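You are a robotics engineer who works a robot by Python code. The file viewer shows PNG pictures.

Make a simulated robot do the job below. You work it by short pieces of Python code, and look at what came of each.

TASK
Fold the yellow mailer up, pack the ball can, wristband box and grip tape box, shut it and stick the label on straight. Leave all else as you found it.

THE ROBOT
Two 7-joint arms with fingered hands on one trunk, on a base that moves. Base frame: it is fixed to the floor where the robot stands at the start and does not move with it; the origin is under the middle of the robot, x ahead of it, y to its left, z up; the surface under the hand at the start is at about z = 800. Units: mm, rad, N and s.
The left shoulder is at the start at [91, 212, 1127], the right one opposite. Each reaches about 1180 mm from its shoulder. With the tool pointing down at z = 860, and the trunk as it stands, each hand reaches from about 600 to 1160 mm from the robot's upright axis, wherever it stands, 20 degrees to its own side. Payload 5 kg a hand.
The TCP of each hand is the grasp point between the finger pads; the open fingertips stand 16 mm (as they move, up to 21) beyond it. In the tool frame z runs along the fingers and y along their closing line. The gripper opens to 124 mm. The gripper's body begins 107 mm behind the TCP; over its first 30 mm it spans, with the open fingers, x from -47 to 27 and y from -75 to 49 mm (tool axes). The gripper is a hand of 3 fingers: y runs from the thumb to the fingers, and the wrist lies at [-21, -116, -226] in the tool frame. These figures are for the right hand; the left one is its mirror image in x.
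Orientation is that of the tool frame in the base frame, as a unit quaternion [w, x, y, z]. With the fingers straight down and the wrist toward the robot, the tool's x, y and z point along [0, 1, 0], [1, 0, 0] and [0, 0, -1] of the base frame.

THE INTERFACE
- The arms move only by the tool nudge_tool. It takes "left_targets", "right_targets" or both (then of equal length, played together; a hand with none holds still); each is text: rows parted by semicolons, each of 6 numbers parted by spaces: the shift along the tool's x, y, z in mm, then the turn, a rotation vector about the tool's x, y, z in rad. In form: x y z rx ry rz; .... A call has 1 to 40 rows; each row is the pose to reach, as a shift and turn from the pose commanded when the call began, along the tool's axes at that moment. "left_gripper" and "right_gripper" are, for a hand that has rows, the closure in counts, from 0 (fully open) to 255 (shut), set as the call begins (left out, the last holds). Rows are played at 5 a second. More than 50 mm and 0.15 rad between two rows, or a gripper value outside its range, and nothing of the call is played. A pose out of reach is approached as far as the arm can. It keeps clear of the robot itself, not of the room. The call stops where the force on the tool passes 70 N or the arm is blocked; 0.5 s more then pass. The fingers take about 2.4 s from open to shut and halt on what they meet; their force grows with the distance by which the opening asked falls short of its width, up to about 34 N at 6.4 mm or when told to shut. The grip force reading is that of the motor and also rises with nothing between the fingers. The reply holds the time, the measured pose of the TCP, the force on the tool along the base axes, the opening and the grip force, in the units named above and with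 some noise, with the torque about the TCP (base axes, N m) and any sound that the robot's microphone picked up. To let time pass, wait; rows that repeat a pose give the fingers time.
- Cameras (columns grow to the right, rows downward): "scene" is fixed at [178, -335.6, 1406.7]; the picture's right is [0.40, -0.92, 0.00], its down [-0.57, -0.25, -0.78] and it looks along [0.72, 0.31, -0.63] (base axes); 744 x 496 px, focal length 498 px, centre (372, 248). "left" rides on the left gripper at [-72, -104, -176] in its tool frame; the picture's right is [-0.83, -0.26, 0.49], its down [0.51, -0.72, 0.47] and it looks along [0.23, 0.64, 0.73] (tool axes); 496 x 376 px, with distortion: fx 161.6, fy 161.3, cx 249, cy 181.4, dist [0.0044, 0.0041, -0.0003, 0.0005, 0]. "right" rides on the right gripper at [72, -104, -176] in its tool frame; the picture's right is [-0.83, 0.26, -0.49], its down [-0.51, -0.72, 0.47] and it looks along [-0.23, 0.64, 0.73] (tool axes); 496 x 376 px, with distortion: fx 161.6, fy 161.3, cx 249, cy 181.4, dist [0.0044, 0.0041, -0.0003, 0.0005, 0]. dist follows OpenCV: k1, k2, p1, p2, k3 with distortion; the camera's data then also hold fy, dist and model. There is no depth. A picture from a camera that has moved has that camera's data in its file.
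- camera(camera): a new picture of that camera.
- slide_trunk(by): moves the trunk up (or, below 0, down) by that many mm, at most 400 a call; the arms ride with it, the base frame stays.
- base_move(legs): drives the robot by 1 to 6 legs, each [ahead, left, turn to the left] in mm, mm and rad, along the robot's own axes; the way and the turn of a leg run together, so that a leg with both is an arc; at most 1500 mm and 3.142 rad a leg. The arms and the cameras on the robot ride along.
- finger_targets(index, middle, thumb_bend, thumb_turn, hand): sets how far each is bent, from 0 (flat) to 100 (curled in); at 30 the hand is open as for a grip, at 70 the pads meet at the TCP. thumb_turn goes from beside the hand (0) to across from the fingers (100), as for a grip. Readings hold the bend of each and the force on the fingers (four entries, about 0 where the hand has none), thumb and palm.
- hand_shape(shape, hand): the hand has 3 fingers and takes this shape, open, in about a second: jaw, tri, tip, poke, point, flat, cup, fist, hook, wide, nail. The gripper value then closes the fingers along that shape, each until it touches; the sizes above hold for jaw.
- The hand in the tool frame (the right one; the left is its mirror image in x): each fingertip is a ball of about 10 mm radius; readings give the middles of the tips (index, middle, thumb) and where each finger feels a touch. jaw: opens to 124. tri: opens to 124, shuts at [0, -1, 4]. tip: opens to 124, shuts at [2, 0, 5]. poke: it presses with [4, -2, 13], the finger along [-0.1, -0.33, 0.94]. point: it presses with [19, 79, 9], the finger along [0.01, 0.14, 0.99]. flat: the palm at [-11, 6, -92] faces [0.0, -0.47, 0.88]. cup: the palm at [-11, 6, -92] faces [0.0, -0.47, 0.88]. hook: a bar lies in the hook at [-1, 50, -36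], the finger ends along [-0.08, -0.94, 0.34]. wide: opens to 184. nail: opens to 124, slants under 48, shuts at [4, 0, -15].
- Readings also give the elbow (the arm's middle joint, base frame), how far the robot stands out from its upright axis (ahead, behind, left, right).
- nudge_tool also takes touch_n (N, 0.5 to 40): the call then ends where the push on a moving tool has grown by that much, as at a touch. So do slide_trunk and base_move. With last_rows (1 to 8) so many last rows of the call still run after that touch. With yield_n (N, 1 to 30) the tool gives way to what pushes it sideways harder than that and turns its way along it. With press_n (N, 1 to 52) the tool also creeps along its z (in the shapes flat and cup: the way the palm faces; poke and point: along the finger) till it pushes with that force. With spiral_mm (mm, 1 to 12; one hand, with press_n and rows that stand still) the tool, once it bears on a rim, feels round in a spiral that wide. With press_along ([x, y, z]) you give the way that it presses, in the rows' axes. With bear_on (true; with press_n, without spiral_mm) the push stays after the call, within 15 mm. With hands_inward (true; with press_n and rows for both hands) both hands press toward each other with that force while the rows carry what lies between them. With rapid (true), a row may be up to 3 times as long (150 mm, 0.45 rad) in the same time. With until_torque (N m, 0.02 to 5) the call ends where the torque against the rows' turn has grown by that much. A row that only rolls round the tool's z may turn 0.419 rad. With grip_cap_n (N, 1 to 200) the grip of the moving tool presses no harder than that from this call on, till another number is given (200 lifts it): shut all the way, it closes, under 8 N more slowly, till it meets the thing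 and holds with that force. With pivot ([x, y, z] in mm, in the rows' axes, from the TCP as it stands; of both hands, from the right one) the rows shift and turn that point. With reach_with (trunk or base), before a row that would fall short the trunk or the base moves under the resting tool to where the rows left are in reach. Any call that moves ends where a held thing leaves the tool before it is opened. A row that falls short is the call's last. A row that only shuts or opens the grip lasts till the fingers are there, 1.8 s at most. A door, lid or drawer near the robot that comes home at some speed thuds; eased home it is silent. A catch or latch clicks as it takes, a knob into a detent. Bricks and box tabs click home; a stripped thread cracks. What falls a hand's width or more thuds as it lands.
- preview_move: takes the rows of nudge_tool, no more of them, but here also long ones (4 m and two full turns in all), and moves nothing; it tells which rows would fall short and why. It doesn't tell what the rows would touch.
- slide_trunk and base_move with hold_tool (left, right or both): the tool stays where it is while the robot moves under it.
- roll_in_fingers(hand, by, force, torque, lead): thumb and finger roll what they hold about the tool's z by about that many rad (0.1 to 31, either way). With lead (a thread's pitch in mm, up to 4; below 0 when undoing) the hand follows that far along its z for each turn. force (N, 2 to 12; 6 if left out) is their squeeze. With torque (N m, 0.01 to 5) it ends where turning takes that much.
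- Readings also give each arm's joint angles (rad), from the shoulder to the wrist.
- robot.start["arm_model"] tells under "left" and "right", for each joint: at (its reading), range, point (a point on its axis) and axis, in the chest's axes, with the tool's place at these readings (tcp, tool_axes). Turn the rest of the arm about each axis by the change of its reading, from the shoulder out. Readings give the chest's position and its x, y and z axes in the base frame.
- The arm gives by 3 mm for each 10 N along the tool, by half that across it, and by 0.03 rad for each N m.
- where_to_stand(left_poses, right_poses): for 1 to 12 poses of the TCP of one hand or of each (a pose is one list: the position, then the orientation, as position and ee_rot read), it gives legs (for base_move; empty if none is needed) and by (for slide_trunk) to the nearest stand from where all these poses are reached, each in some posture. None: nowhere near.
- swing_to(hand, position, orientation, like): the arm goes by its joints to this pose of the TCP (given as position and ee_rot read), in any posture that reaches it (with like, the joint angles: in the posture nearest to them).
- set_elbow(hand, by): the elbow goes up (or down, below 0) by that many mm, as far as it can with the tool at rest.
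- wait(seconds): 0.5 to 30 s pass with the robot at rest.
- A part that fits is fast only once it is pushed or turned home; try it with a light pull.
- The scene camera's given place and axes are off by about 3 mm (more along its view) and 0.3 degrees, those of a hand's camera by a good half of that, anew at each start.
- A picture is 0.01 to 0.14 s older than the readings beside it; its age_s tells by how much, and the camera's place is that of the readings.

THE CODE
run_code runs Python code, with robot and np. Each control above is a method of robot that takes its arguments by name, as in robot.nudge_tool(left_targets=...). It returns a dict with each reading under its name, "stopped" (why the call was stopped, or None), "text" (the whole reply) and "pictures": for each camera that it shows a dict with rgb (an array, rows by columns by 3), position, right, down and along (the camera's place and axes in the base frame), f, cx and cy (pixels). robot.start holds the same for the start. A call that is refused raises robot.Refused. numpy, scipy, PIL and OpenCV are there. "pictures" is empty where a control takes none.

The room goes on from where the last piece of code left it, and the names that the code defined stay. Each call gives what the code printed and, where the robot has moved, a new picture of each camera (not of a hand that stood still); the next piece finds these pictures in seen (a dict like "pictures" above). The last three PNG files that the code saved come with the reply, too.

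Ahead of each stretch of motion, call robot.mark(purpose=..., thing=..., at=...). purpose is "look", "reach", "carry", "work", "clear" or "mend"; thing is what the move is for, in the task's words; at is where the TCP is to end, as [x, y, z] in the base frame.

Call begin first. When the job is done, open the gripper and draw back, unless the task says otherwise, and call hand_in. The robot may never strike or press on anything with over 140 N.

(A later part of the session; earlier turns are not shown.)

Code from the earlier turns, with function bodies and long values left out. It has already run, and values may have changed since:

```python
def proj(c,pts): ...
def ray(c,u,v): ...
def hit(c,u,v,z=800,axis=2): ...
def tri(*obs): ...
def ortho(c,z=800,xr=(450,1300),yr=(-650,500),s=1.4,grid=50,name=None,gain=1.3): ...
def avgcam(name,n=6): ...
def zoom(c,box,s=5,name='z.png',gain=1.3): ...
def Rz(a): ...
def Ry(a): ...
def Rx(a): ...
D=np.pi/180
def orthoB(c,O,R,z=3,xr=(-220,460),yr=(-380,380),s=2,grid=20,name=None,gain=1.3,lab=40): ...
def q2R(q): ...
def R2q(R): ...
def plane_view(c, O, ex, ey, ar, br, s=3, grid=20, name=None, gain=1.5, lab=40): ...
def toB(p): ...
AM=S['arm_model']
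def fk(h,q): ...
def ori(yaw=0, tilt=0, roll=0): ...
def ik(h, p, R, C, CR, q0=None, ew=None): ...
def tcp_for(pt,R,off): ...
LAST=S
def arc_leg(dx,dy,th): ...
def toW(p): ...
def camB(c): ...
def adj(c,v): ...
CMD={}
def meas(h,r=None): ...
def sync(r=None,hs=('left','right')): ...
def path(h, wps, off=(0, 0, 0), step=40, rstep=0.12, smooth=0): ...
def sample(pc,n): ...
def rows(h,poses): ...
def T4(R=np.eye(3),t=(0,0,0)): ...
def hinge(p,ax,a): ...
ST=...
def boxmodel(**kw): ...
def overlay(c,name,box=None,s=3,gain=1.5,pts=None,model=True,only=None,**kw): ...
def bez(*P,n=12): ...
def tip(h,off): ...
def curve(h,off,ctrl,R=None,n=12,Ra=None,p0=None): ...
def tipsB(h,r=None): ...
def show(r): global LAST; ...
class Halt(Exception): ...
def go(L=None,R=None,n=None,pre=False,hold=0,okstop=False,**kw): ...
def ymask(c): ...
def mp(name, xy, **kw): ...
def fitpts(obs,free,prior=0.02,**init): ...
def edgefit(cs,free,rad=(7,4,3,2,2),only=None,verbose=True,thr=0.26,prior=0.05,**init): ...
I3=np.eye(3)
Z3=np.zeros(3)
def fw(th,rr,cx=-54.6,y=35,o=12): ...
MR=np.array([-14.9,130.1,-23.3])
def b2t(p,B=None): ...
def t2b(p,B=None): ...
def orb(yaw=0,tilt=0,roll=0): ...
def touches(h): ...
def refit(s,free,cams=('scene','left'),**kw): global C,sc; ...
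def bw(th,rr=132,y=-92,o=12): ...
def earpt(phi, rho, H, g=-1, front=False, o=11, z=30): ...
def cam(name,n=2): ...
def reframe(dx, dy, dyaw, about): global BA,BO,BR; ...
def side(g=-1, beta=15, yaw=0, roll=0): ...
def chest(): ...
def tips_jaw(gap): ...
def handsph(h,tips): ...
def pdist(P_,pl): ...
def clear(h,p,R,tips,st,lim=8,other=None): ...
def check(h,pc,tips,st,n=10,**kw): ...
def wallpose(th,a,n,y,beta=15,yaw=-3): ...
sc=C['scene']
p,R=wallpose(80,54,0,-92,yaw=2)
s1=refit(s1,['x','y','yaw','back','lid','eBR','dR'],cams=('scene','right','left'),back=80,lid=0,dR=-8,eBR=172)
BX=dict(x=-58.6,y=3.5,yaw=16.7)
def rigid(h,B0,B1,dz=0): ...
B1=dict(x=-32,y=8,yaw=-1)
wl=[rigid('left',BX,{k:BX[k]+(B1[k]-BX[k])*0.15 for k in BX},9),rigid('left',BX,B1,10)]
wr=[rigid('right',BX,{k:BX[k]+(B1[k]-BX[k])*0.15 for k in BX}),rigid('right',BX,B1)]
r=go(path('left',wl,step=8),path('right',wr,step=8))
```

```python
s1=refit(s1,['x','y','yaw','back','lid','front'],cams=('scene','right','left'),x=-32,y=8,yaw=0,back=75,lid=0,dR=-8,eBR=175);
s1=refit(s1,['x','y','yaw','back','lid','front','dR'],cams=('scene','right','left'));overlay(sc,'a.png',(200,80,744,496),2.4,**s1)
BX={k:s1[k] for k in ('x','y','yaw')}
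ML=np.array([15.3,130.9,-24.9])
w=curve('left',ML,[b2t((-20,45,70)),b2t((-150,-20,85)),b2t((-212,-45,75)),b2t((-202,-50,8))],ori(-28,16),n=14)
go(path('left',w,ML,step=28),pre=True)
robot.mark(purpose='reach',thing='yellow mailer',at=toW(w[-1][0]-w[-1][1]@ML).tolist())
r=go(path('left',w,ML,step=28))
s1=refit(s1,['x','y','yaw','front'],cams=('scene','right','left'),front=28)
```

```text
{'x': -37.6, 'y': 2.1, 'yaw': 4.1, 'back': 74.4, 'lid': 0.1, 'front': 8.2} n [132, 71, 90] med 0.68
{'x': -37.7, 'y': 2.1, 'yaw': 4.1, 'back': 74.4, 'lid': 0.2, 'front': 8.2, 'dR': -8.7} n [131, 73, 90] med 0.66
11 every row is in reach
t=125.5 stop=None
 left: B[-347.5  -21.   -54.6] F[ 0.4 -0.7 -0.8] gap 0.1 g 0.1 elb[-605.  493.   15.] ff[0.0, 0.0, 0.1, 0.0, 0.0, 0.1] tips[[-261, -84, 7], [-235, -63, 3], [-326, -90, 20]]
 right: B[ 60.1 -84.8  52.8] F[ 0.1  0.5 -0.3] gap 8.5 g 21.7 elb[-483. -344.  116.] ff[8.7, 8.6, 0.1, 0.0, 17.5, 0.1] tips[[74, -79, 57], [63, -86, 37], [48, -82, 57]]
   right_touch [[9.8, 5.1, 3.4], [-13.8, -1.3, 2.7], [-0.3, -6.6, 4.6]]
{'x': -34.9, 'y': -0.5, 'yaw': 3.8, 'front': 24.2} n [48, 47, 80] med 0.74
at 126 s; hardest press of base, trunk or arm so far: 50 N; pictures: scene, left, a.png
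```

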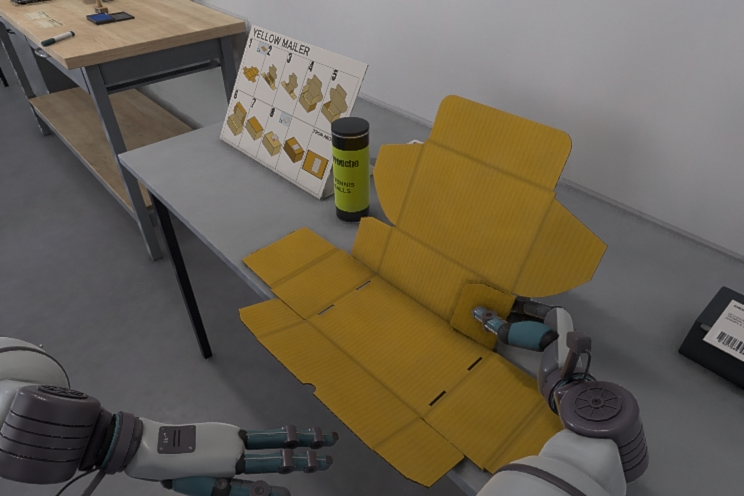

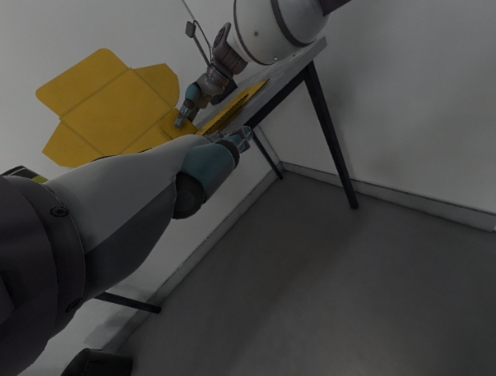

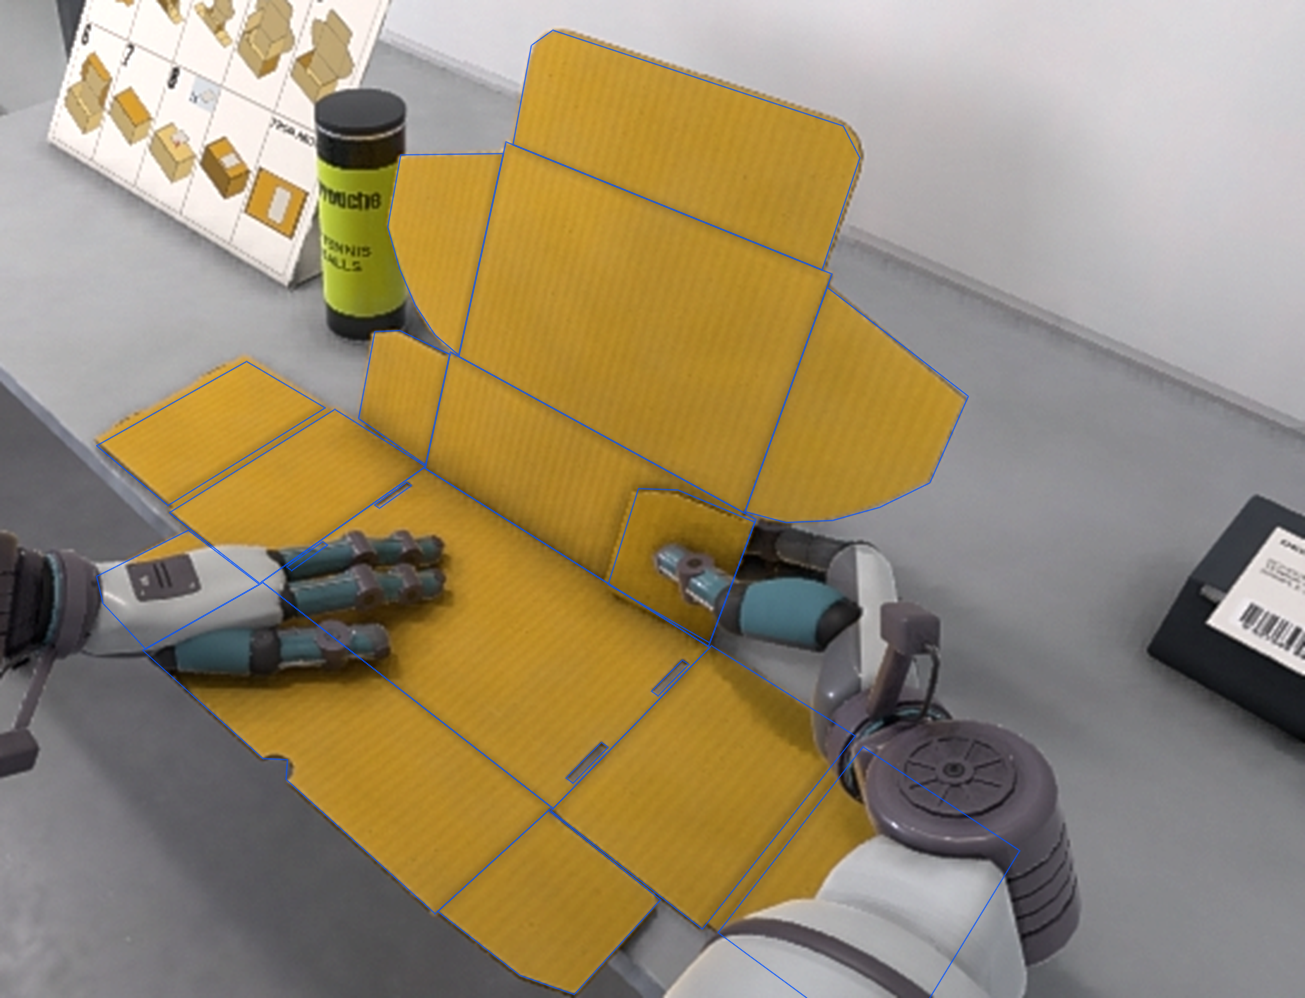

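```python
import inspect
sc=cam('scene',2);cl=cam('left',2);cr=cam('right',2)
overlay(sc,'a.png',s=2,**s1);overlay(cl,'b.png',s=2,**s1);overlay(cr,'c.png',s=2,model=False)
show(LAST)
```

```text
t=125.5 stop=None
 left: B[-347.5  -21.   -54.6] F[ 0.4 -0.7 -0.8] gap 0.1 g 0.1 elb[-605.  493.   15.] ff[0.0, 0.0, 0.1, 0.0, 0.0, 0.1] tips[[-261, -84, 7], [-235, -63, 3], [-326, -90, 20]]
 right: B[ 60.1 -84.8  52.8] F[ 0.1  0.5 -0.3] gap 8.5 g 21.7 elb[-483. -344.  116.] ff[8.7, 8.6, 0.1, 0.0, 17.5, 0.1] tips[[74, -79, 57], [63, -86, 37], [48, -82, 57]]
   right_touch [[9.8, 5.1, 3.4], [-13.8, -1.3, 2.7], [-0.3, -6.6, 4.6]]
at 126 s; hardest press of base, trunk or arm so far: 50 N; pictures: a.png, b.png, c.png
```

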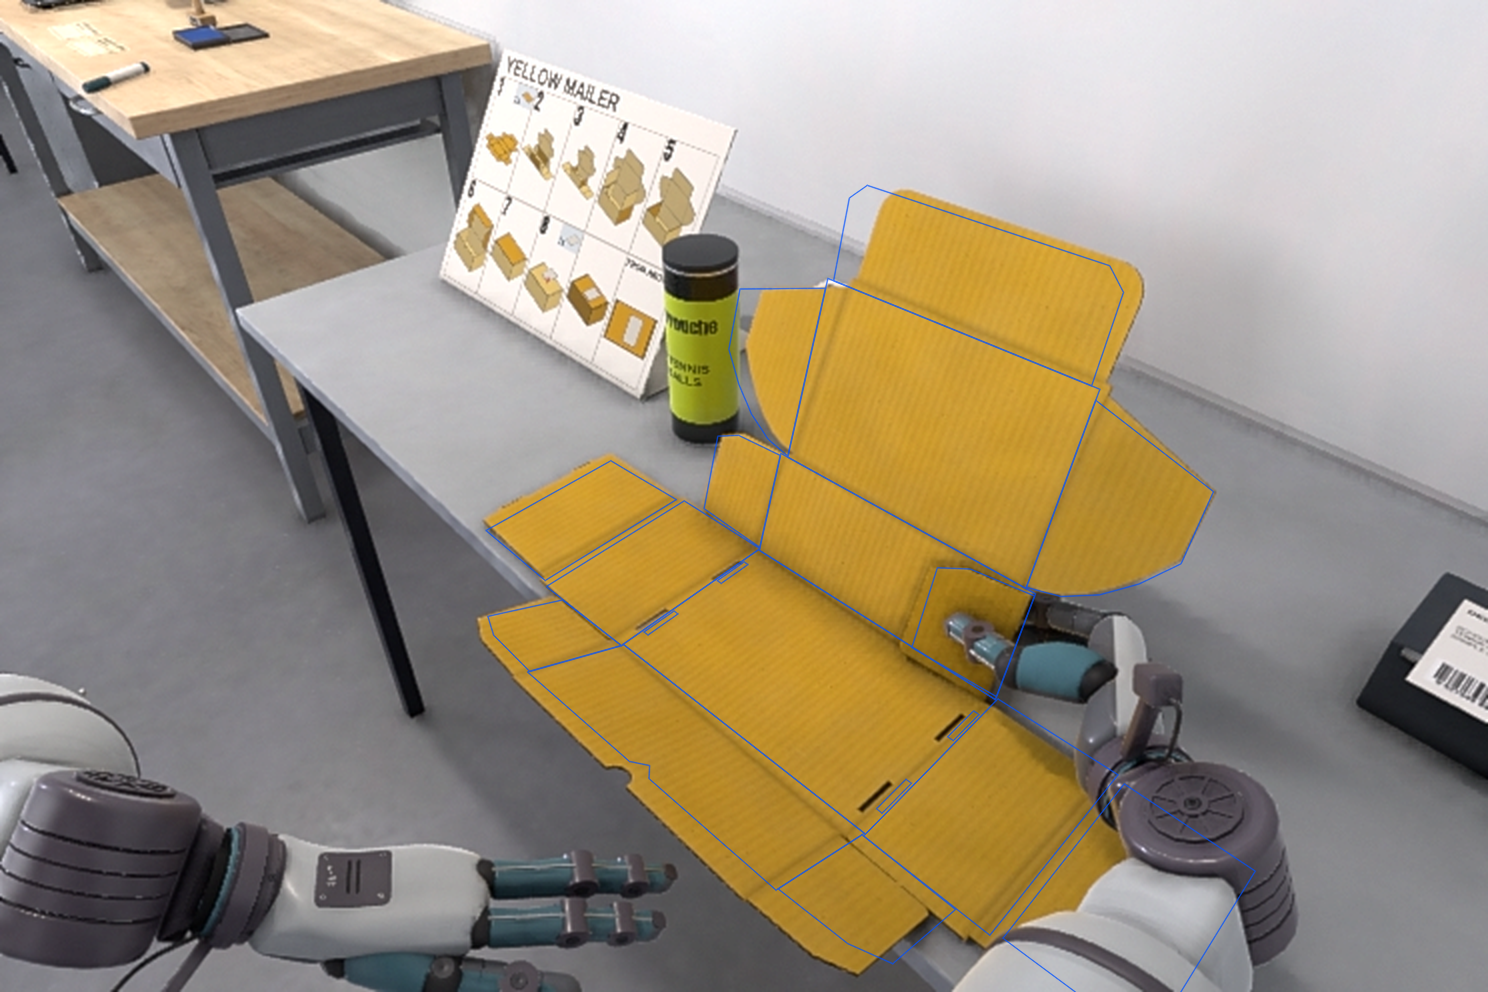

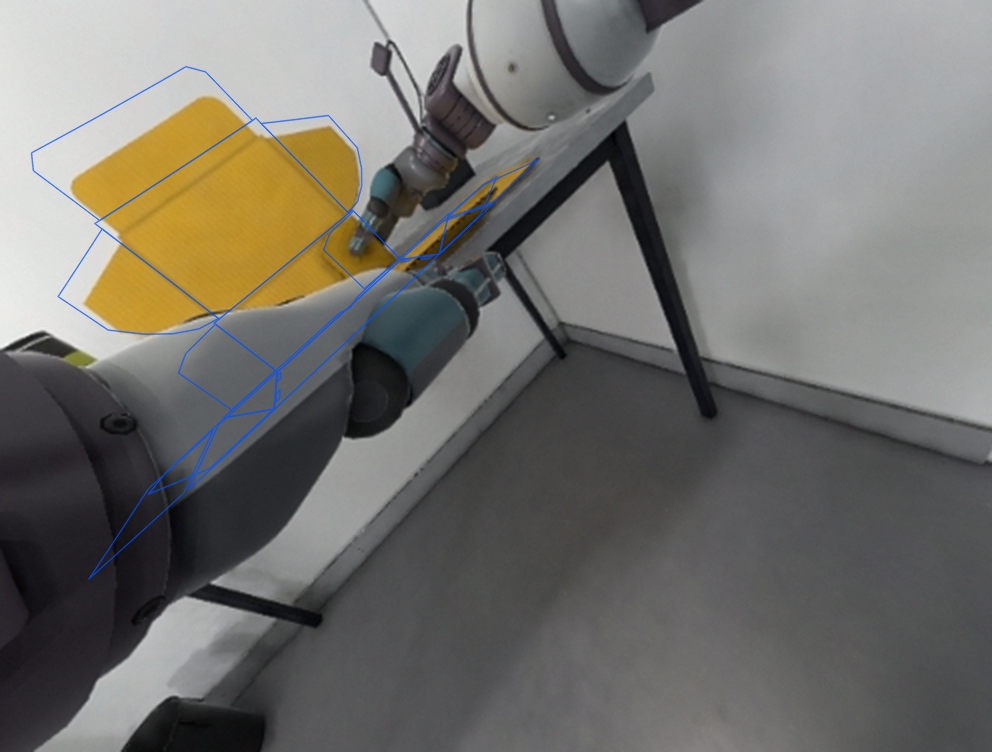

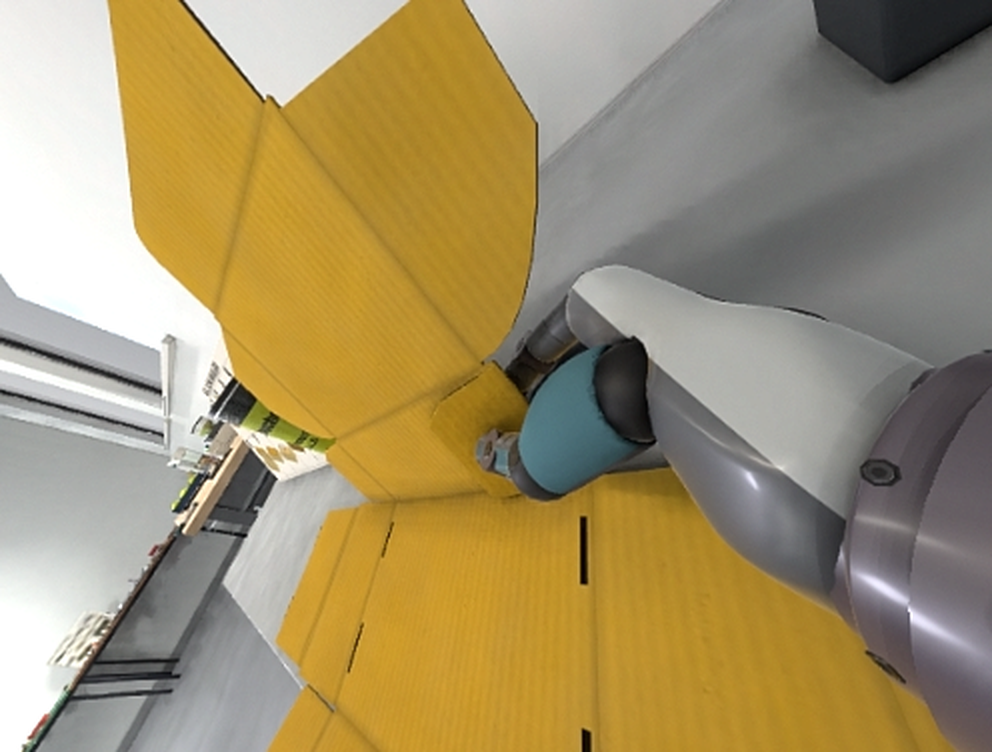

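```python
free=['x','y','z','yaw','pitch','roll','front','back','lid','tuck','dL','dR','eBL']
s2=edgefit([sc,cr,cl],free,rad=(12,9,7,4,3,2,2),prior=0.03,**{**s1,'front':10,'tuck':-8,'lid':-3})
overlay(sc,'a.png',s=2,**s2);overlay(cl,'b.png',s=2,**s2);overlay(cr,'c.png',s=2,**s2)
```

```text
{'x': -42.4, 'y': 6.0, 'z': 2.2, 'yaw': 2.2, 'pitch': -0.7, 'roll': 0.1, 'front': 17.7, 'back': 69.9, 'lid': -8.2, 'tuck': -355.1, 'dL': -5.2, 'dR': -12.3, 'eBL': -7.3} n [139, 83, 120] med 0.45
at 126 s; hardest press of base, trunk or arm so far: 50 N; pictures: a.png, b.png, c.png
```

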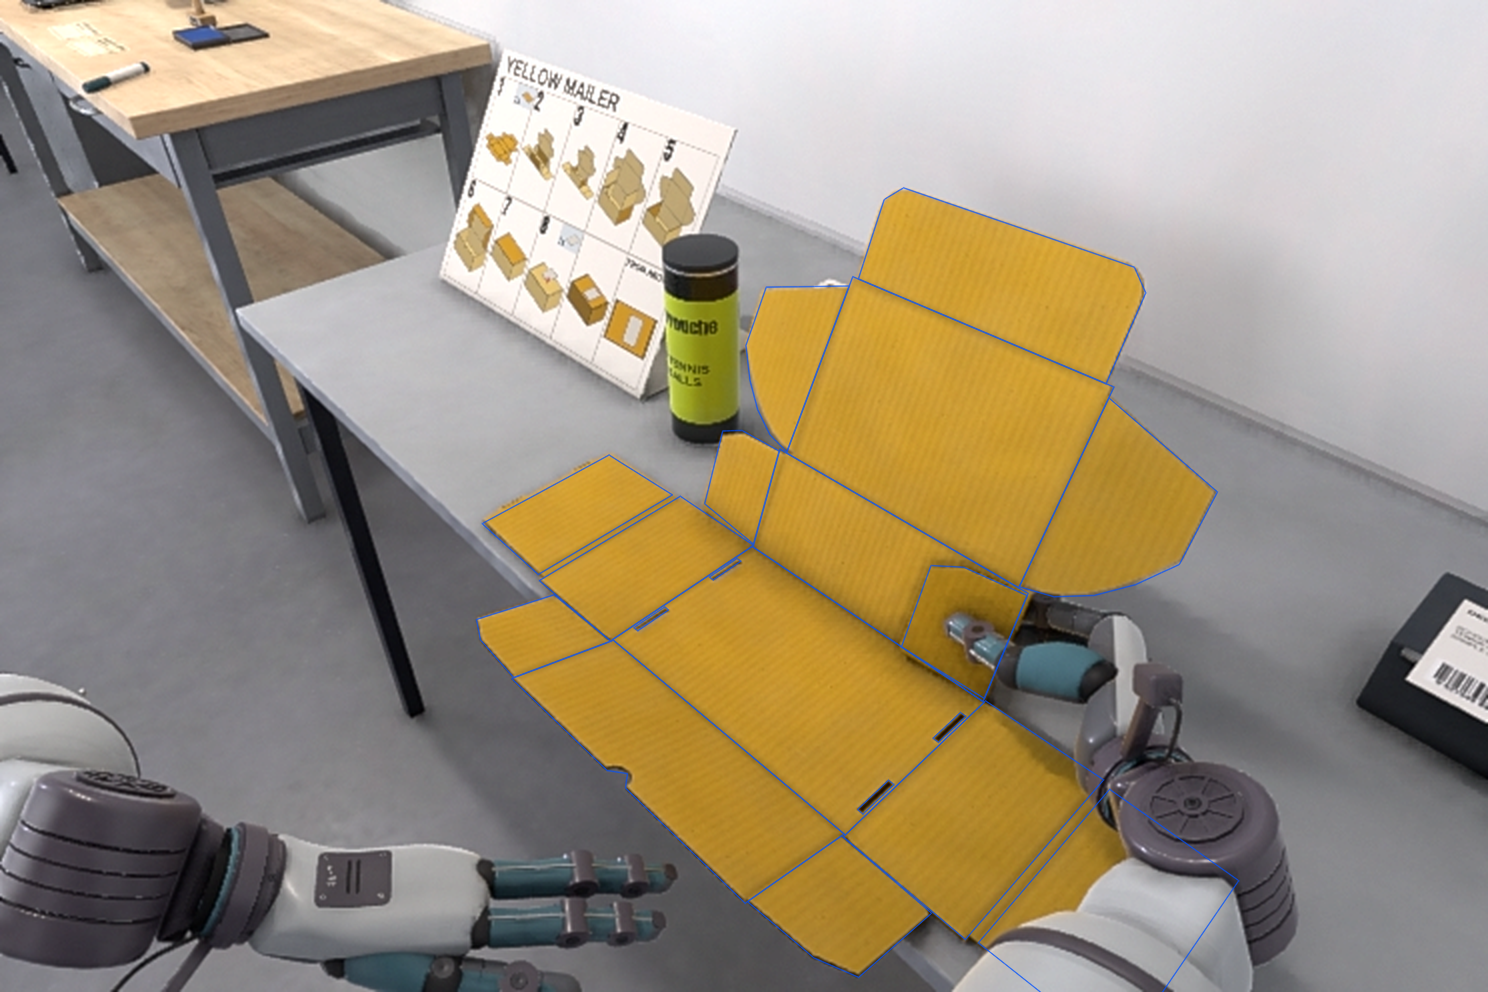

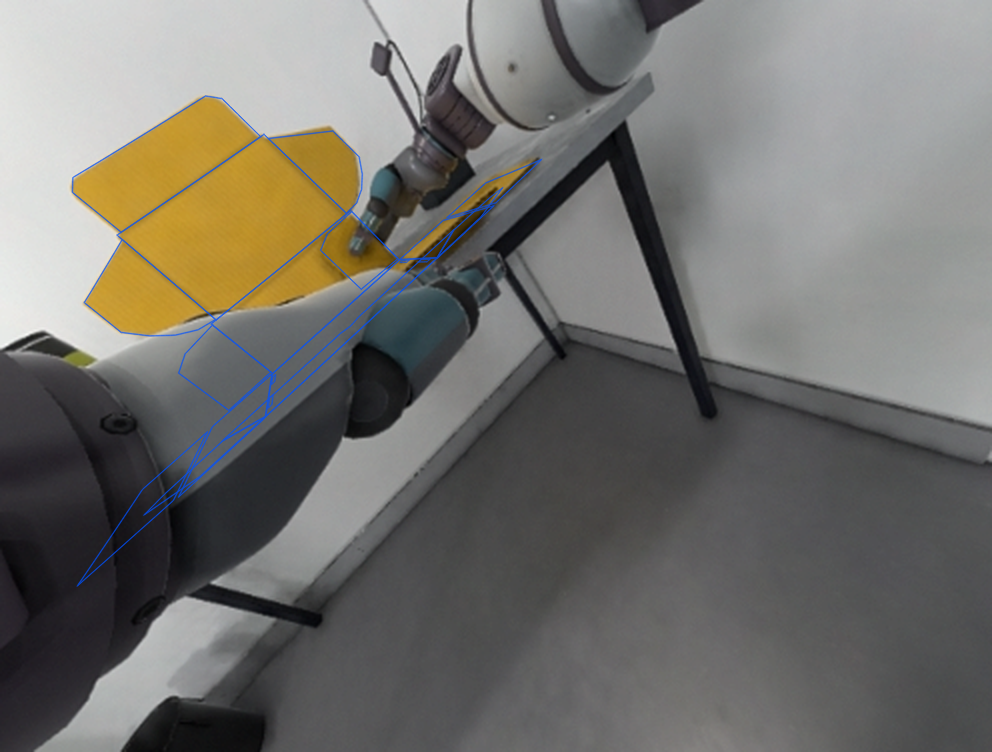

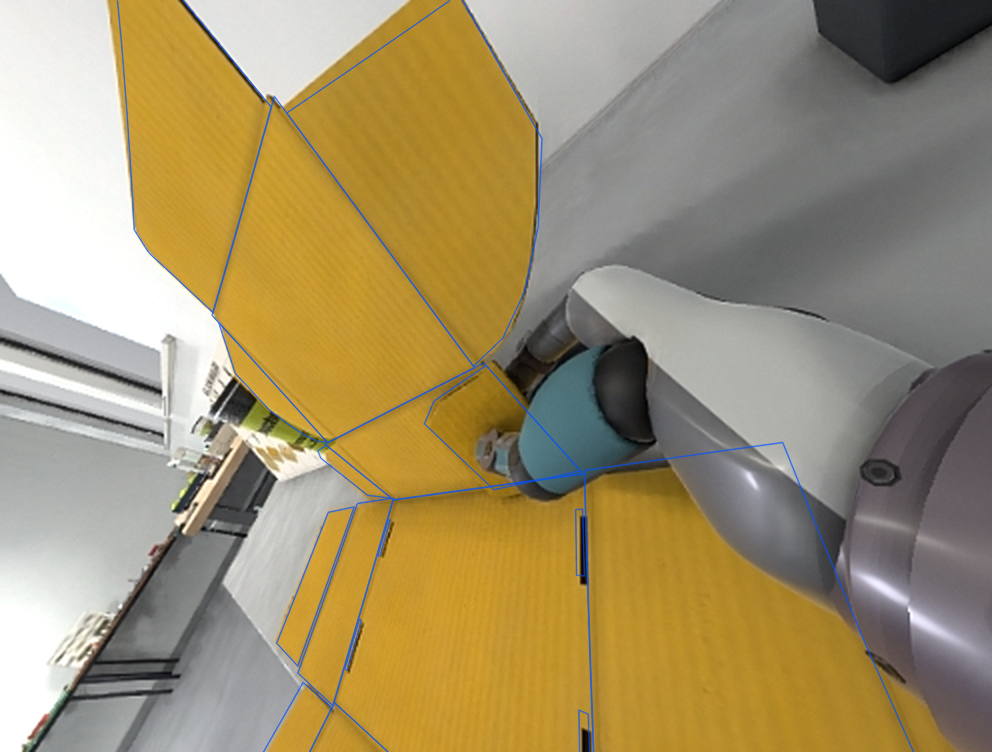

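```python
s2['tuck']=4.9;s1=dict(s2);BX.update(x=s2['x'],y=s2['y'],yaw=s2['yaw'])
def fw(th,r,y,B=None,dy=0):
    B=B or BX;t=th*D
    return b2t((-81-r*np.cos(t),y,2+r*np.sin(t)),B),ori(B['yaw']+dy,90-th)
B1=dict(x=-50,y=-20,yaw=-10)
for th in (30,40,50,90):
    print(th,end=' ');go(L=path('left',[fw(th,72,40)]),pre=True)
go(L=path('left',[fw(40,72,40),fw(90,72,40,B1)]),R=path('right',[rigid('right',BX,B1)]),pre=True)
print(LAST['left_joints'] if 'left_joints' in LAST else [k for k in LAST])
```

```text
30 8 every row is in reach
40 7 every row is in reach
50 6 every row is in reach
90 7 every row is in reach
15 every row is in reach
['stopped', 'text', 'clock', 'left_position', 'left_ee_rot', 'left_force', 'left_ft_torque', 'left_finger_gap', 'left_gripper_force', 'left_shape', 'left_bend', 'left_finger forces', 'left_fingertips', 'left_joint angles', 'left_elbow', 'right_position', 'right_ee_rot', 'right_force', 'right_ft_torque', 'right_finger_gap', 'right_gripper_force', 'right_shape', 'right_bend', 'right_finger forces', 'right_fingertips', 'right_touch', 'right_joint angles', 'right_elbow', "left joints allow a turn about the tool's z of", 'trunk travel left (down, up)', 'robot x, y, heading', 'stands out', 'chest position', 'chest axes', 'hardest press of base, trunk or arm so far', 'stops so far', 'pictures']
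at 126 s; hardest press of base, trunk or arm so far: 50 N; pictures: scene
```

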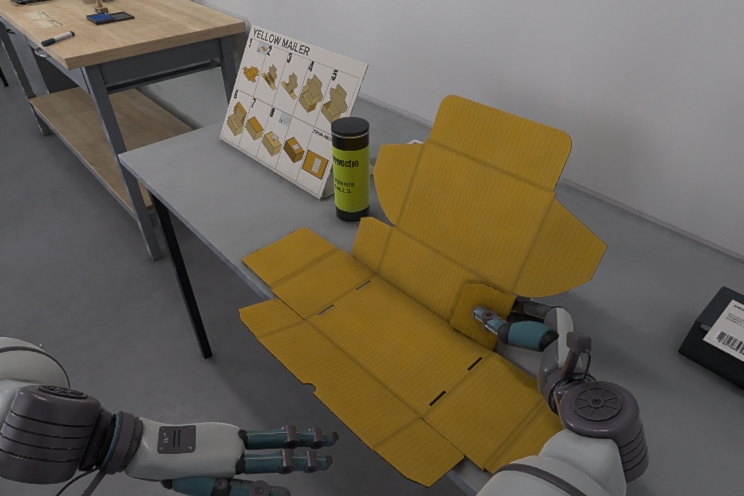

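```python
print(np.round(AM['right']['range'],2).tolist());print(LAST['right_joint angles'],LAST['left_joint angles'],LAST['stands out'],LAST['trunk travel left (down, up)'])
IJ=np.array([9,71,4.]);MJ=np.array([-16,72,5.])
def tp(B,pt,off,yaw,tilt,roll=0):
    R=ori(B['yaw']+yaw,tilt,roll);return b2t(pt,B)-R@off,R
q=LAST['right_joint angles']
for nm,pt,off,yw,tl in [('ear',(-95,-175,75),IJ,0,0),('under75',(-58,-310,-14),IJ,0,75),('under60',(-58,-310,-14),IJ,10,60),('flat',(-58,-310,-14),MR,10,22),('up',(-50,-140,185),IJ,20,60),('45',(-30,-71,166),IJ,45,35),('90',(-10,-40,113),IJ,70,15),('135',(0,-55,53),IJ,90,0),('sq',(0,-124,60),Z3,90,0)]:
    p,R=tp(B1,pt,np.array(off),yw,tl);q,e,pts=ik('right',p,R,*chest(),q)
    print(nm,p.round(),np.round(q,2),round(e,1),'elb',pts[3].round(),'wr',pts[5].round(),end=' ');go(R=path('right',[(p,R)]),pre=True)
pl=path('left',[((-270,20,5),ori(-10,40)),fw(38,72,40)])
check('left',pl,tips_jaw(124),s1,8)
```

```text
[[-1.15, 2.97], [-0.4, 2.57], [-2.57, 2.57], [0.03, 2.51], [-2.86, 2.86], [-2.01, 2.01], [-3.0, 3.0]]
[0.747, 0.637, -0.288, 1.433, 1.819, -0.902, 0.307] [0.442, 0.353, -1.222, 2.248, -0.503, -1.264, 0.81] [823.0, 260.0, 431.0, 579.0] [-467.0, 96.0]
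ear [-245. -172.   79.] [ 0.71  1.43 -0.8   2.51  0.45 -1.22  1.39] 11.8 elb [-596. -537.  394.] wr [-351. -179.  301.] 11 right hand would fall short: row 11 (row 11: joint 4 at its end (1 is at the shoulder); short by 11.0 mm and 0.035 rad; the last pose is in reach with the trunk moved by 50.0 mm; with reach_with the robot looks for a place from which the rows are in reach)
right fingertips at the last pose, as now bent (base frame): [[439.0, -238.0, 875.0], [421.0, -254.0, 875.0], [415.0, -229.0, 876.0]]
under75 [-184. -320.  -82.] [ 0.37  1.07 -1.05  1.63 -1.64 -1.5   2.58] 0.0 elb [-639. -470.  217.] wr [-432. -298. -135.] 17 every row is in reach
under60 [-200. -324.  -73.] [ 0.36  1.27 -1.09  1.79 -1.57 -1.25  2.64] 0.0 elb [-639. -514.  304.] wr [-453. -346.  -61.] 15 every row is in reach
flat [-273. -300.  -84.] [ 0.38  1.54 -1.1   2.15 -0.89 -0.81  2.24] 0.0 elb [-632. -543.  427.] wr [-465. -322.   81.] 12 every row is in reach
up [-160. -165.  126.] [ 0.48  1.42 -0.99  2.3  -1.34 -1.03  2.27] 0.0 elb [-620. -535.  377.] wr [-406. -230.  138.] 15 every row is in reach
45 [-136. -127.  129.] [ 0.77  1.52 -0.93  2.28 -0.81 -0.21  2.  ] 0.0 elb [-607. -543.  431.] wr [-308. -273.  247.] 13 every row is in reach
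90 [ -94. -122.   98.] [ 1.16  1.29 -1.04  2.   -1.33  0.61  2.43] 0.0 elb [-524. -520.  369.] wr [-160. -281.  286.] 14 every row is in reach
135 [ -63. -146.   57.] [ 1.32  1.1  -1.12  1.77 -1.36  1.05  2.18] 0.0 elb [-444. -482.  336.] wr [ -62. -263.  283.] 16 every row is in reach
sq [ -72. -142.   60.] [ 1.32  1.12 -1.12  1.8  -1.37  1.04  2.2 ] 0.0 elb [-448. -485.  339.] wr [ -71. -260.  286.] 16 every row is in reach
  3 [-244.   15.   -7.] ['front:midT -7']
  4 [-228.   22.    4.] ['front:midT 4']
at 126 s; hardest press of base, trunk or arm so far: 50 N; pictures: scene
```

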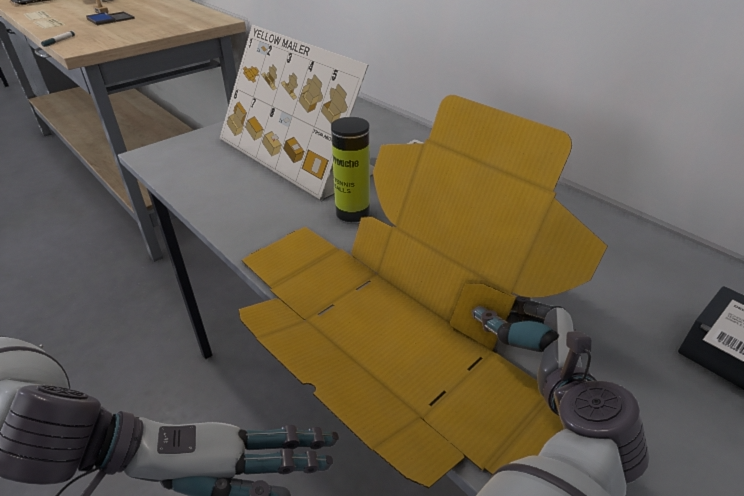

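```python
pe=fw(38,72,40)
robot.mark(purpose='reach',thing='front wall of the yellow mailer',at=toW(pe[0]).tolist())
r=robot.hand_shape(shape='jaw',hand='left');show(r)
wp=curve('left',Z3,[(-320,20,20),(-245,42,42),pe[0]],pe[1],n=12)
pl=path('left',wp,step=30)
check('left',pl,lambda t:tips_jaw(124-60*t),s1,10)
r=go(L=pl,left_gripper=125,grip_cap_n=200)
```

```text
t=126.4 stop=None
 left: B[-347.5  -20.9  -54.6] F[-0.7  1.4 -0.6] gap 117.8 g 0.1 elb[-605.  493.   15.] ff[0.0, 0.1, 0.1, 0.0, 0.0, 0.0] tips[[-291, -61, -39], [-275, -42, -39], [-407, -3, -76]]
 right: B[ 59.6 -84.1  53.4] F[-0.3 -0.7 -0.3] gap 8.4 g 21.7 elb[-483. -343.  116.] ff[8.8, 8.7, 0.1, 0.0, 17.7, 0.0] tips[[73, -79, 58], [63, -85, 38], [47, -81, 58]]
   right_touch [[9.7, 4.9, 3.3], [-14.6, -2.3, 2.5], [0.1, -5.7, 4.4]]
  4 [-240.   27.   20.] ['front:midT 5']
  9 [-138.   40.   46.] ['front:th 3']
t=129.1 stop=None
 left: B[-181.4   40.7   44.3] F[-0.8 -0.8 -0.1] gap 62.2 g 0.1 elb[-597.  454.    7.] ff[0.0, 0.0, 0.1, 0.1, 0.1, 0.0] tips[[-151, 34, 74], [-153, 57, 73], [-206, 40, 9]]
 right: B[ 59.4 -84.   53.5] F[-0.3 -0.1  0.2] gap 8.8 g 22.7 elb[-485. -344.  116.] ff[8.7, 9.4, 0.0, 0.1, 18.1, 0.1] tips[[71, -79, 59], [63, -85, 38], [46, -82, 56]]
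   right_touch [[10.6, 4.4, 2.8], [-12.2, -1.1, 3.4], [-0.1, -6.1, 3.9]]
at 129 s; hardest press of base, trunk or arm so far: 50 N; pictures: scene, left
```

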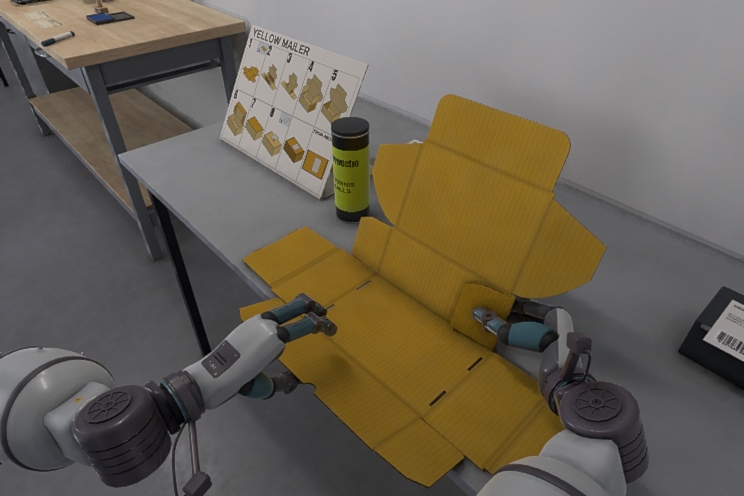

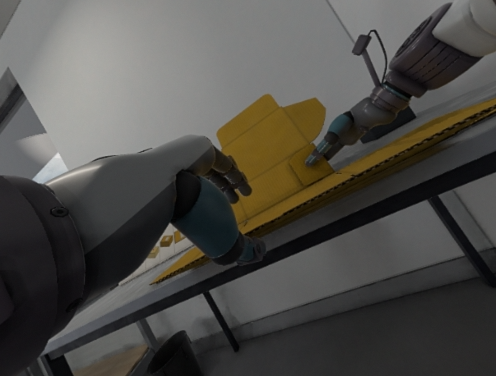

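```python
robot.mark(purpose='work',thing='front wall of the yellow mailer',at=toW(fw(46,68,40)[0]).tolist())
r=go(L=path('left',[fw(42,69,40),fw(46,68,40)]),n=7,left_gripper=255)
print(touches('left'))
s=refit(s1,['x','y','z','yaw','pitch','roll','front','back','lid'],('scene','left','right'),front=46)
overlay(sc,'a.png',s=2,**s)
```

```text
t=131.0 stop=None
 left: B[-170.2   40.    46.9] F[-0.5 -0.2 -0.3] gap 24.8 g 0.0 elb[-590.  440.    5.] ff[0.1, 0.1, 0.0, 0.0, 0.0, 0.0] tips[[-155, 33, 54], [-156, 55, 54], [-190, 40, 22]]
 right: B[ 59.6 -84.1  53.2] F[0.1 0.4 0. ] gap 8.8 g 22.7 elb[-485. -344.  116.] ff[8.5, 9.4, 0.0, 0.0, 17.8, 0.0] tips[[71, -79, 59], [63, -85, 37], [46, -82, 56]]
   right_touch [[9.9, 3.8, 3.8], [-12.7, -1.0, 3.8], [0.2, -5.9, 4.2]]
  off by left [ 1.8 -1.  -4. ]
[]
{'x': -40.4, 'y': 8.4, 'z': 1.3, 'yaw': 1.4, 'pitch': -0.7, 'roll': 0.4, 'front': 38.7, 'back': 71.7, 'lid': -8.3} n [103, 120, 82] med 0.56
at 132 s; hardest press of base, trunk or arm so far: 50 N; pictures: scene, left, a.png
```

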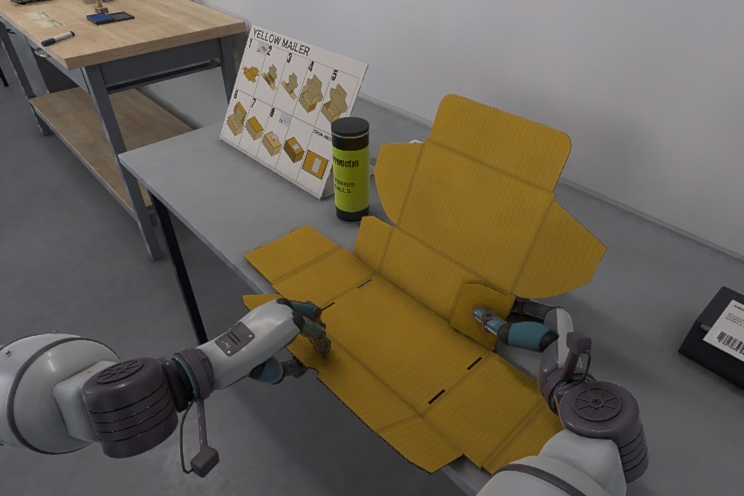

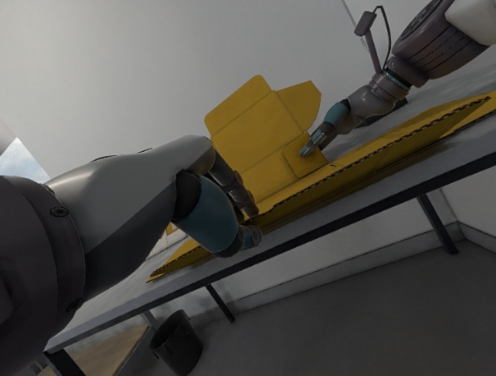

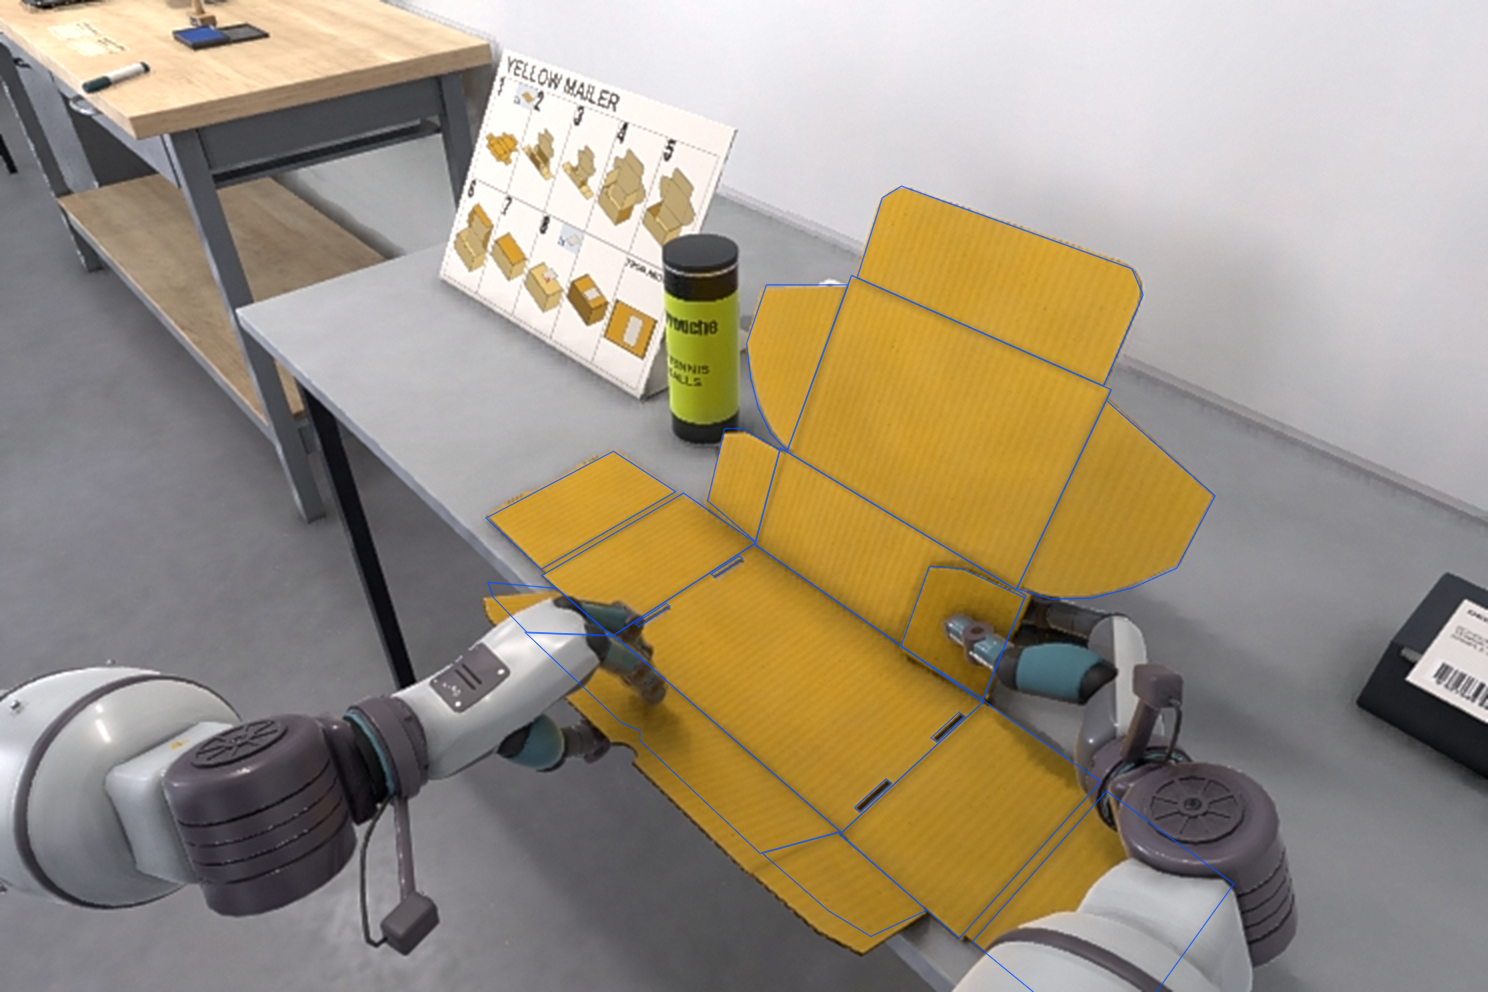

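```python
print(r['text'])
r=robot.camera(camera='left');print(r['text'])
```

```text
clock: 131.0
left_position: [579.1, -74.5, 846.9]
left_ee_rot: [0.308, 0.769, 0.521, 0.207]
left_force: [-0.6, 0.0, -0.3]
left_ft_torque: [0.01, 0.01, -0.03]
left_finger_gap: 24.8
left_gripper_force: 0.0
left_shape: jaw
left_bend: [66.0, 66.0, 57.0, 100.0]
left_finger forces: [0.1, 0.1, 0.0, 0.0, 0.0, 0.0]
left_fingertips: [[-8.0, 15.7, 4.8], [14.9, 15.8, 4.7], [0.4, -31.5, 4.0]]
left_joint angles: [0.464, 0.236, -1.065, 2.129, -1.1, -1.285, 1.127]
left_elbow: [357.9, 461.6, 805.3]
right_position: [738.6, -281.4, 853.2]
right_ee_rot: [-0.397, 0.686, 0.392, 0.468]
right_force: [0.2, 0.3, 0.0]
right_ft_torque: [0.05, -0.01, -0.01]
right_finger_gap: 8.8
right_gripper_force: 22.7
right_shape: jaw
right_bend: [70.0, 71.0, 66.0, 100.0]
right_finger forces: [8.5, 9.4, 0.0, 0.0, 17.8, 0.0]
right_fingertips: [[8.8, 10.6, 2.6], [-14.8, 6.0, 2.6], [1.1, -13.9, 2.3]]
right_touch: [[9.9, 3.8, 3.8], [-12.7, -1.0, 3.8], [0.2, -5.9, 4.2]]
right_joint angles: [0.745, 0.635, -0.288, 1.431, 1.819, -0.902, 0.305]
right_elbow: [135.0, -297.5, 916.0]
left joints allow a turn about the tool's z of: [5.76, -2.094]
trunk travel left (down, up): [-467.0, 96.0]
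robot x, y, heading: [139.9, 234.9, -0.429]
stands out: [823.0, 260.0, 381.0, 579.0]
chest position: [181.6, 217.8, 1282.8]
chest axes: [[0.8292, -0.386, -0.4042], [0.4221, 0.9066, 0.0001], [0.3664, -0.1707, 0.9147]]
hardest press of base, trunk or arm so far: 50 N
stops so far: 1
taken
at 132 s; hardest press of base, trunk or arm so far: 50 N; pictures: none, as the robot has not moved
```

```python
r=robot.wait(seconds=0.5);show(r);print(r['left_bend'],r['left_fingertips'],r.get('left_touch'))
cl=cam('left',2);overlay(cl,'b.png',box=(130,100,400,320),s=4,model=False)
```

```text
t=132.4 stop=None
 left: B[-169.7   39.9   46.9] F[ 1.9 -0.1 -0.4] gap 0.0 g 33.9 elb[-588.  440.    5.] ff[21.6, 8.8, 0.1, 0.0, 29.2, 0.1] tips[[-168, 32, 44], [-168, 57, 44], [-181, 40, 33]]
 right: B[ 59.3 -83.7  53.1] F[-1.7  1.3 -0.6] gap 8.7 g 32.4 elb[-486. -346.  117.] ff[11.1, 8.4, 0.0, 0.0, 21.0, 0.1] tips[[72, -78, 58], [62, -85, 36], [46, -82, 56]]
   left_mean force [1.17, -0.36, -0.04]
   left_touch [[-8.2, -7.8, 5.0], [17.9, -6.9, 5.7], [-0.5, -11.3, 1.2]]
   right_mean force [-0.47, 0.89, 0.01]
   right_touch [[9.5, 3.9, 3.3], [-13.8, -1.2, 3.4], [-1.1, -5.9, 4.5]]
[71.0, 72.0, 63.0, 100.0] [[-7.6, -0.9, 3.5], [16.8, -0.1, 3.3], [0.1, -17.9, 2.2]] [[-8.2, -7.8, 5.0], [17.9, -6.9, 5.7], [-0.5, -11.3, 1.2]]
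at 132 s; hardest press of base, trunk or arm so far: 50 N; pictures: scene, left, b.png
```

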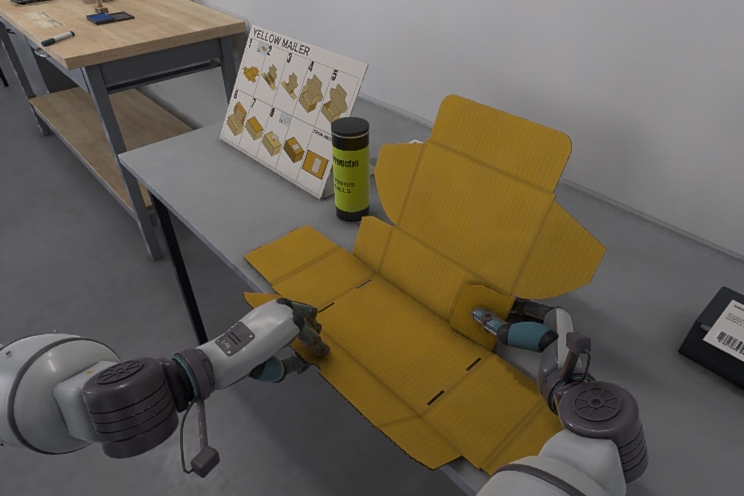

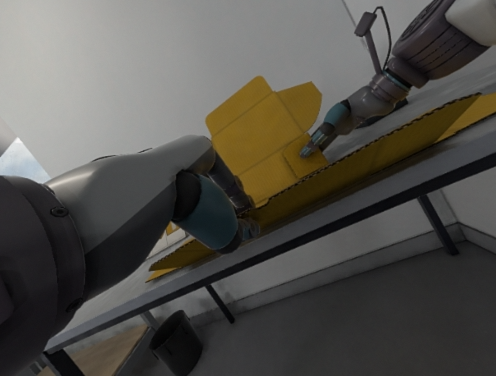

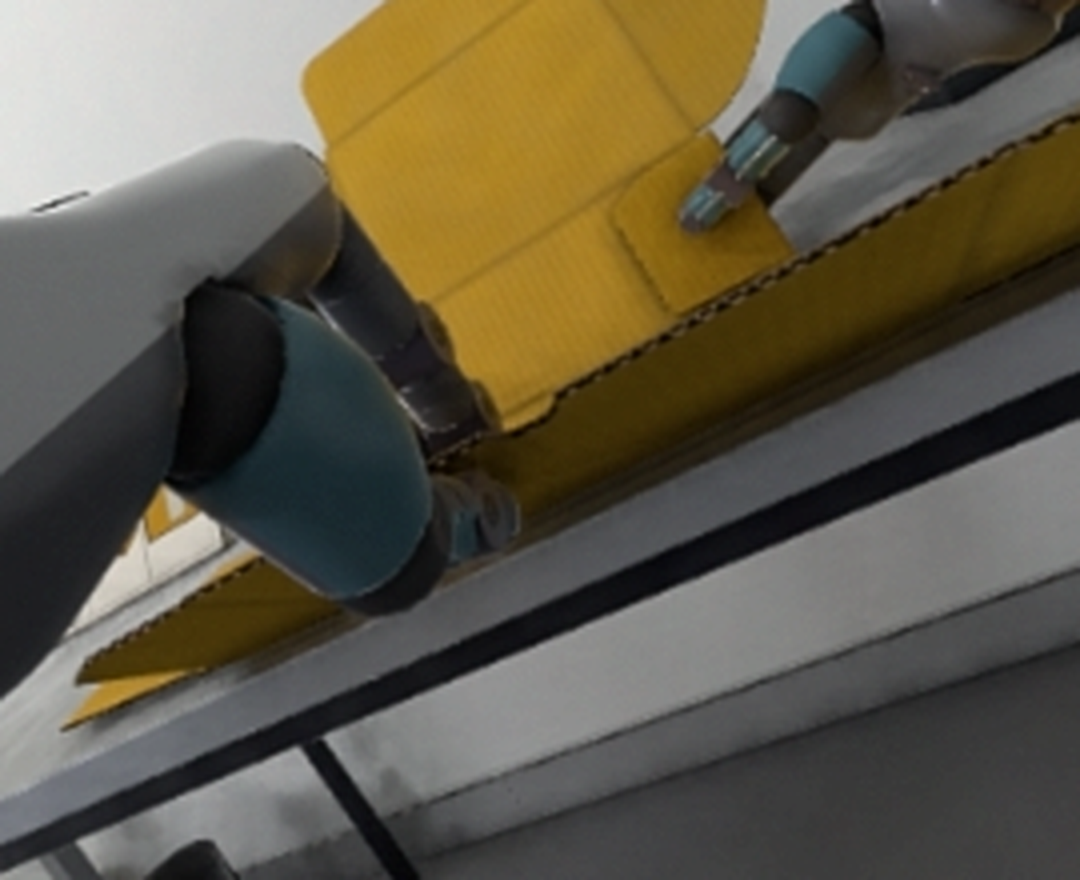

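```python
s=refit(s1,['x','y','z','yaw','pitch','roll','front','back','lid'],('scene','left','right'),front=35)
s1=s;BX.update(x=s['x'],y=s['y'],yaw=s['yaw'])
def Tp(st,which):
    s=dict(ST);s.update(st)
    B=T4(Rz(s['yaw']*D)@Ry(s['pitch']*D)@Rx(s['roll']*D),(s['x'],s['y'],s['z']+2))
    if which=='front': return B@hinge((-81,0,0),(0,1,0),s['front'])
    if which=='back': return B@hinge((81,0,0),(0,-1,0),s['back'])
    return B
def carry(pose,st0,st1,which):
    M=Tp(st1,which)@np.linalg.inv(Tp(st0,which));return M[:3,:3]@pose[0]+M[:3,3],M[:3,:3]@pose[1]
def mix(a,b,t): return {k:a[k]+(b.get(k,a[k])-a[k])*t for k in a}
PL=np.array([3,-9,3.])
sync(None,['left'])
e1={**s1,**B1,'z':0,'pitch':0,'roll':0,'front':92,'back':92}
p0=tip('left',PL);print('pinch in wall',(np.linalg.inv(Tp(s1,'front'))@np.r_[p0,1]).round(1))
wl=[];wr=[]
for t in np.linspace(0,1,11)[1:]:
    st=mix(s1,e1,t);p,_=carry((p0,I3),s1,st,'front');wl.append((p,ori(st['yaw'],44+(3-44)*t)));wr.append(carry(CMD['right'],s1,st,'back'))
print(wl[-1][0].round(),wr[-1][0].round())
pl=path('left',wl,PL,step=25,rstep=0.08);pr=path('right',wr)
check('left',pl,tips_jaw(0),lambda t:mix(s1,e1,t),5,other=(*wr[-1],tips_jaw(8)))
robot.mark(purpose='work',thing='long walls of the yellow mailer',at=toW(wl[-1][0]).tolist())
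r=go(L=pl,R=pr)
s=refit(e1,['x','y','z','yaw','pitch','roll','front','back','lid'],('scene','left','right'))
overlay(sc,'a.png',s=2,**s)
```

```text
{'x': -41.9, 'y': 8.4, 'z': 2.6, 'yaw': 1.0, 'pitch': 0.1, 'roll': 0.4, 'front': 35.7, 'back': 71.7, 'lid': -8.2} n [132, 118, 81] med 0.54
pinch in wall [-141.7   36.9   -2.5    1. ]
[-124.   30.   63.] [  13. -127.   56.]
  0 [-119.   33.   55.] ['front:th -13']
  1 [-109.   31.   61.] ['front:th -8']
  2 [-98.  28.  65.] ['front:thT -9']
  3 [-86.  24.  67.] ['front:thT -11']
  4 [-73.  19.  66.] ['front:thT -8']
t=135.0 stop=None
 left: B[-119.2   27.8   68. ] F[-1.6  1.2  0.1] gap 0.0 g 34.1 elb[-443.  372.   36.] ff[18.9, 9.8, 0.0, 0.1, 30.7, 0.0] tips[[-122, 19, 65], [-116, 44, 65], [-137, 31, 65]]
 right: B[  14.3 -127.3   53.4] F[ 0.7 -0.8  3.2] gap 7.8 g 30.1 elb[-585. -317.   73.] ff[11.6, 17.8, 0.0, 0.1, 28.0, 0.0] tips[[23, -123, 63], [22, -129, 44], [2, -121, 50]]
   left_touch [[-7.8, -9.0, 4.0], [16.6, -7.0, 4.6], [-0.3, -11.2, 1.2]]
   right_touch [[10.4, 2.0, 2.1], [-9.9, 0.4, 3.2], [1.0, -7.8, 4.0]]
  off by left [-3.6  1.9  1.8]
{'x': -42.3, 'y': -18.8, 'z': 1.4, 'yaw': -10.3, 'pitch': 0.1, 'roll': 0.7, 'front': 89.2, 'back': 99.5, 'lid': -8.9} n [116, 80, 71] med 0.55
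at 135 s; hardest press of base, trunk or arm so far: 50 N; pictures: scene, right, left, a.png
```

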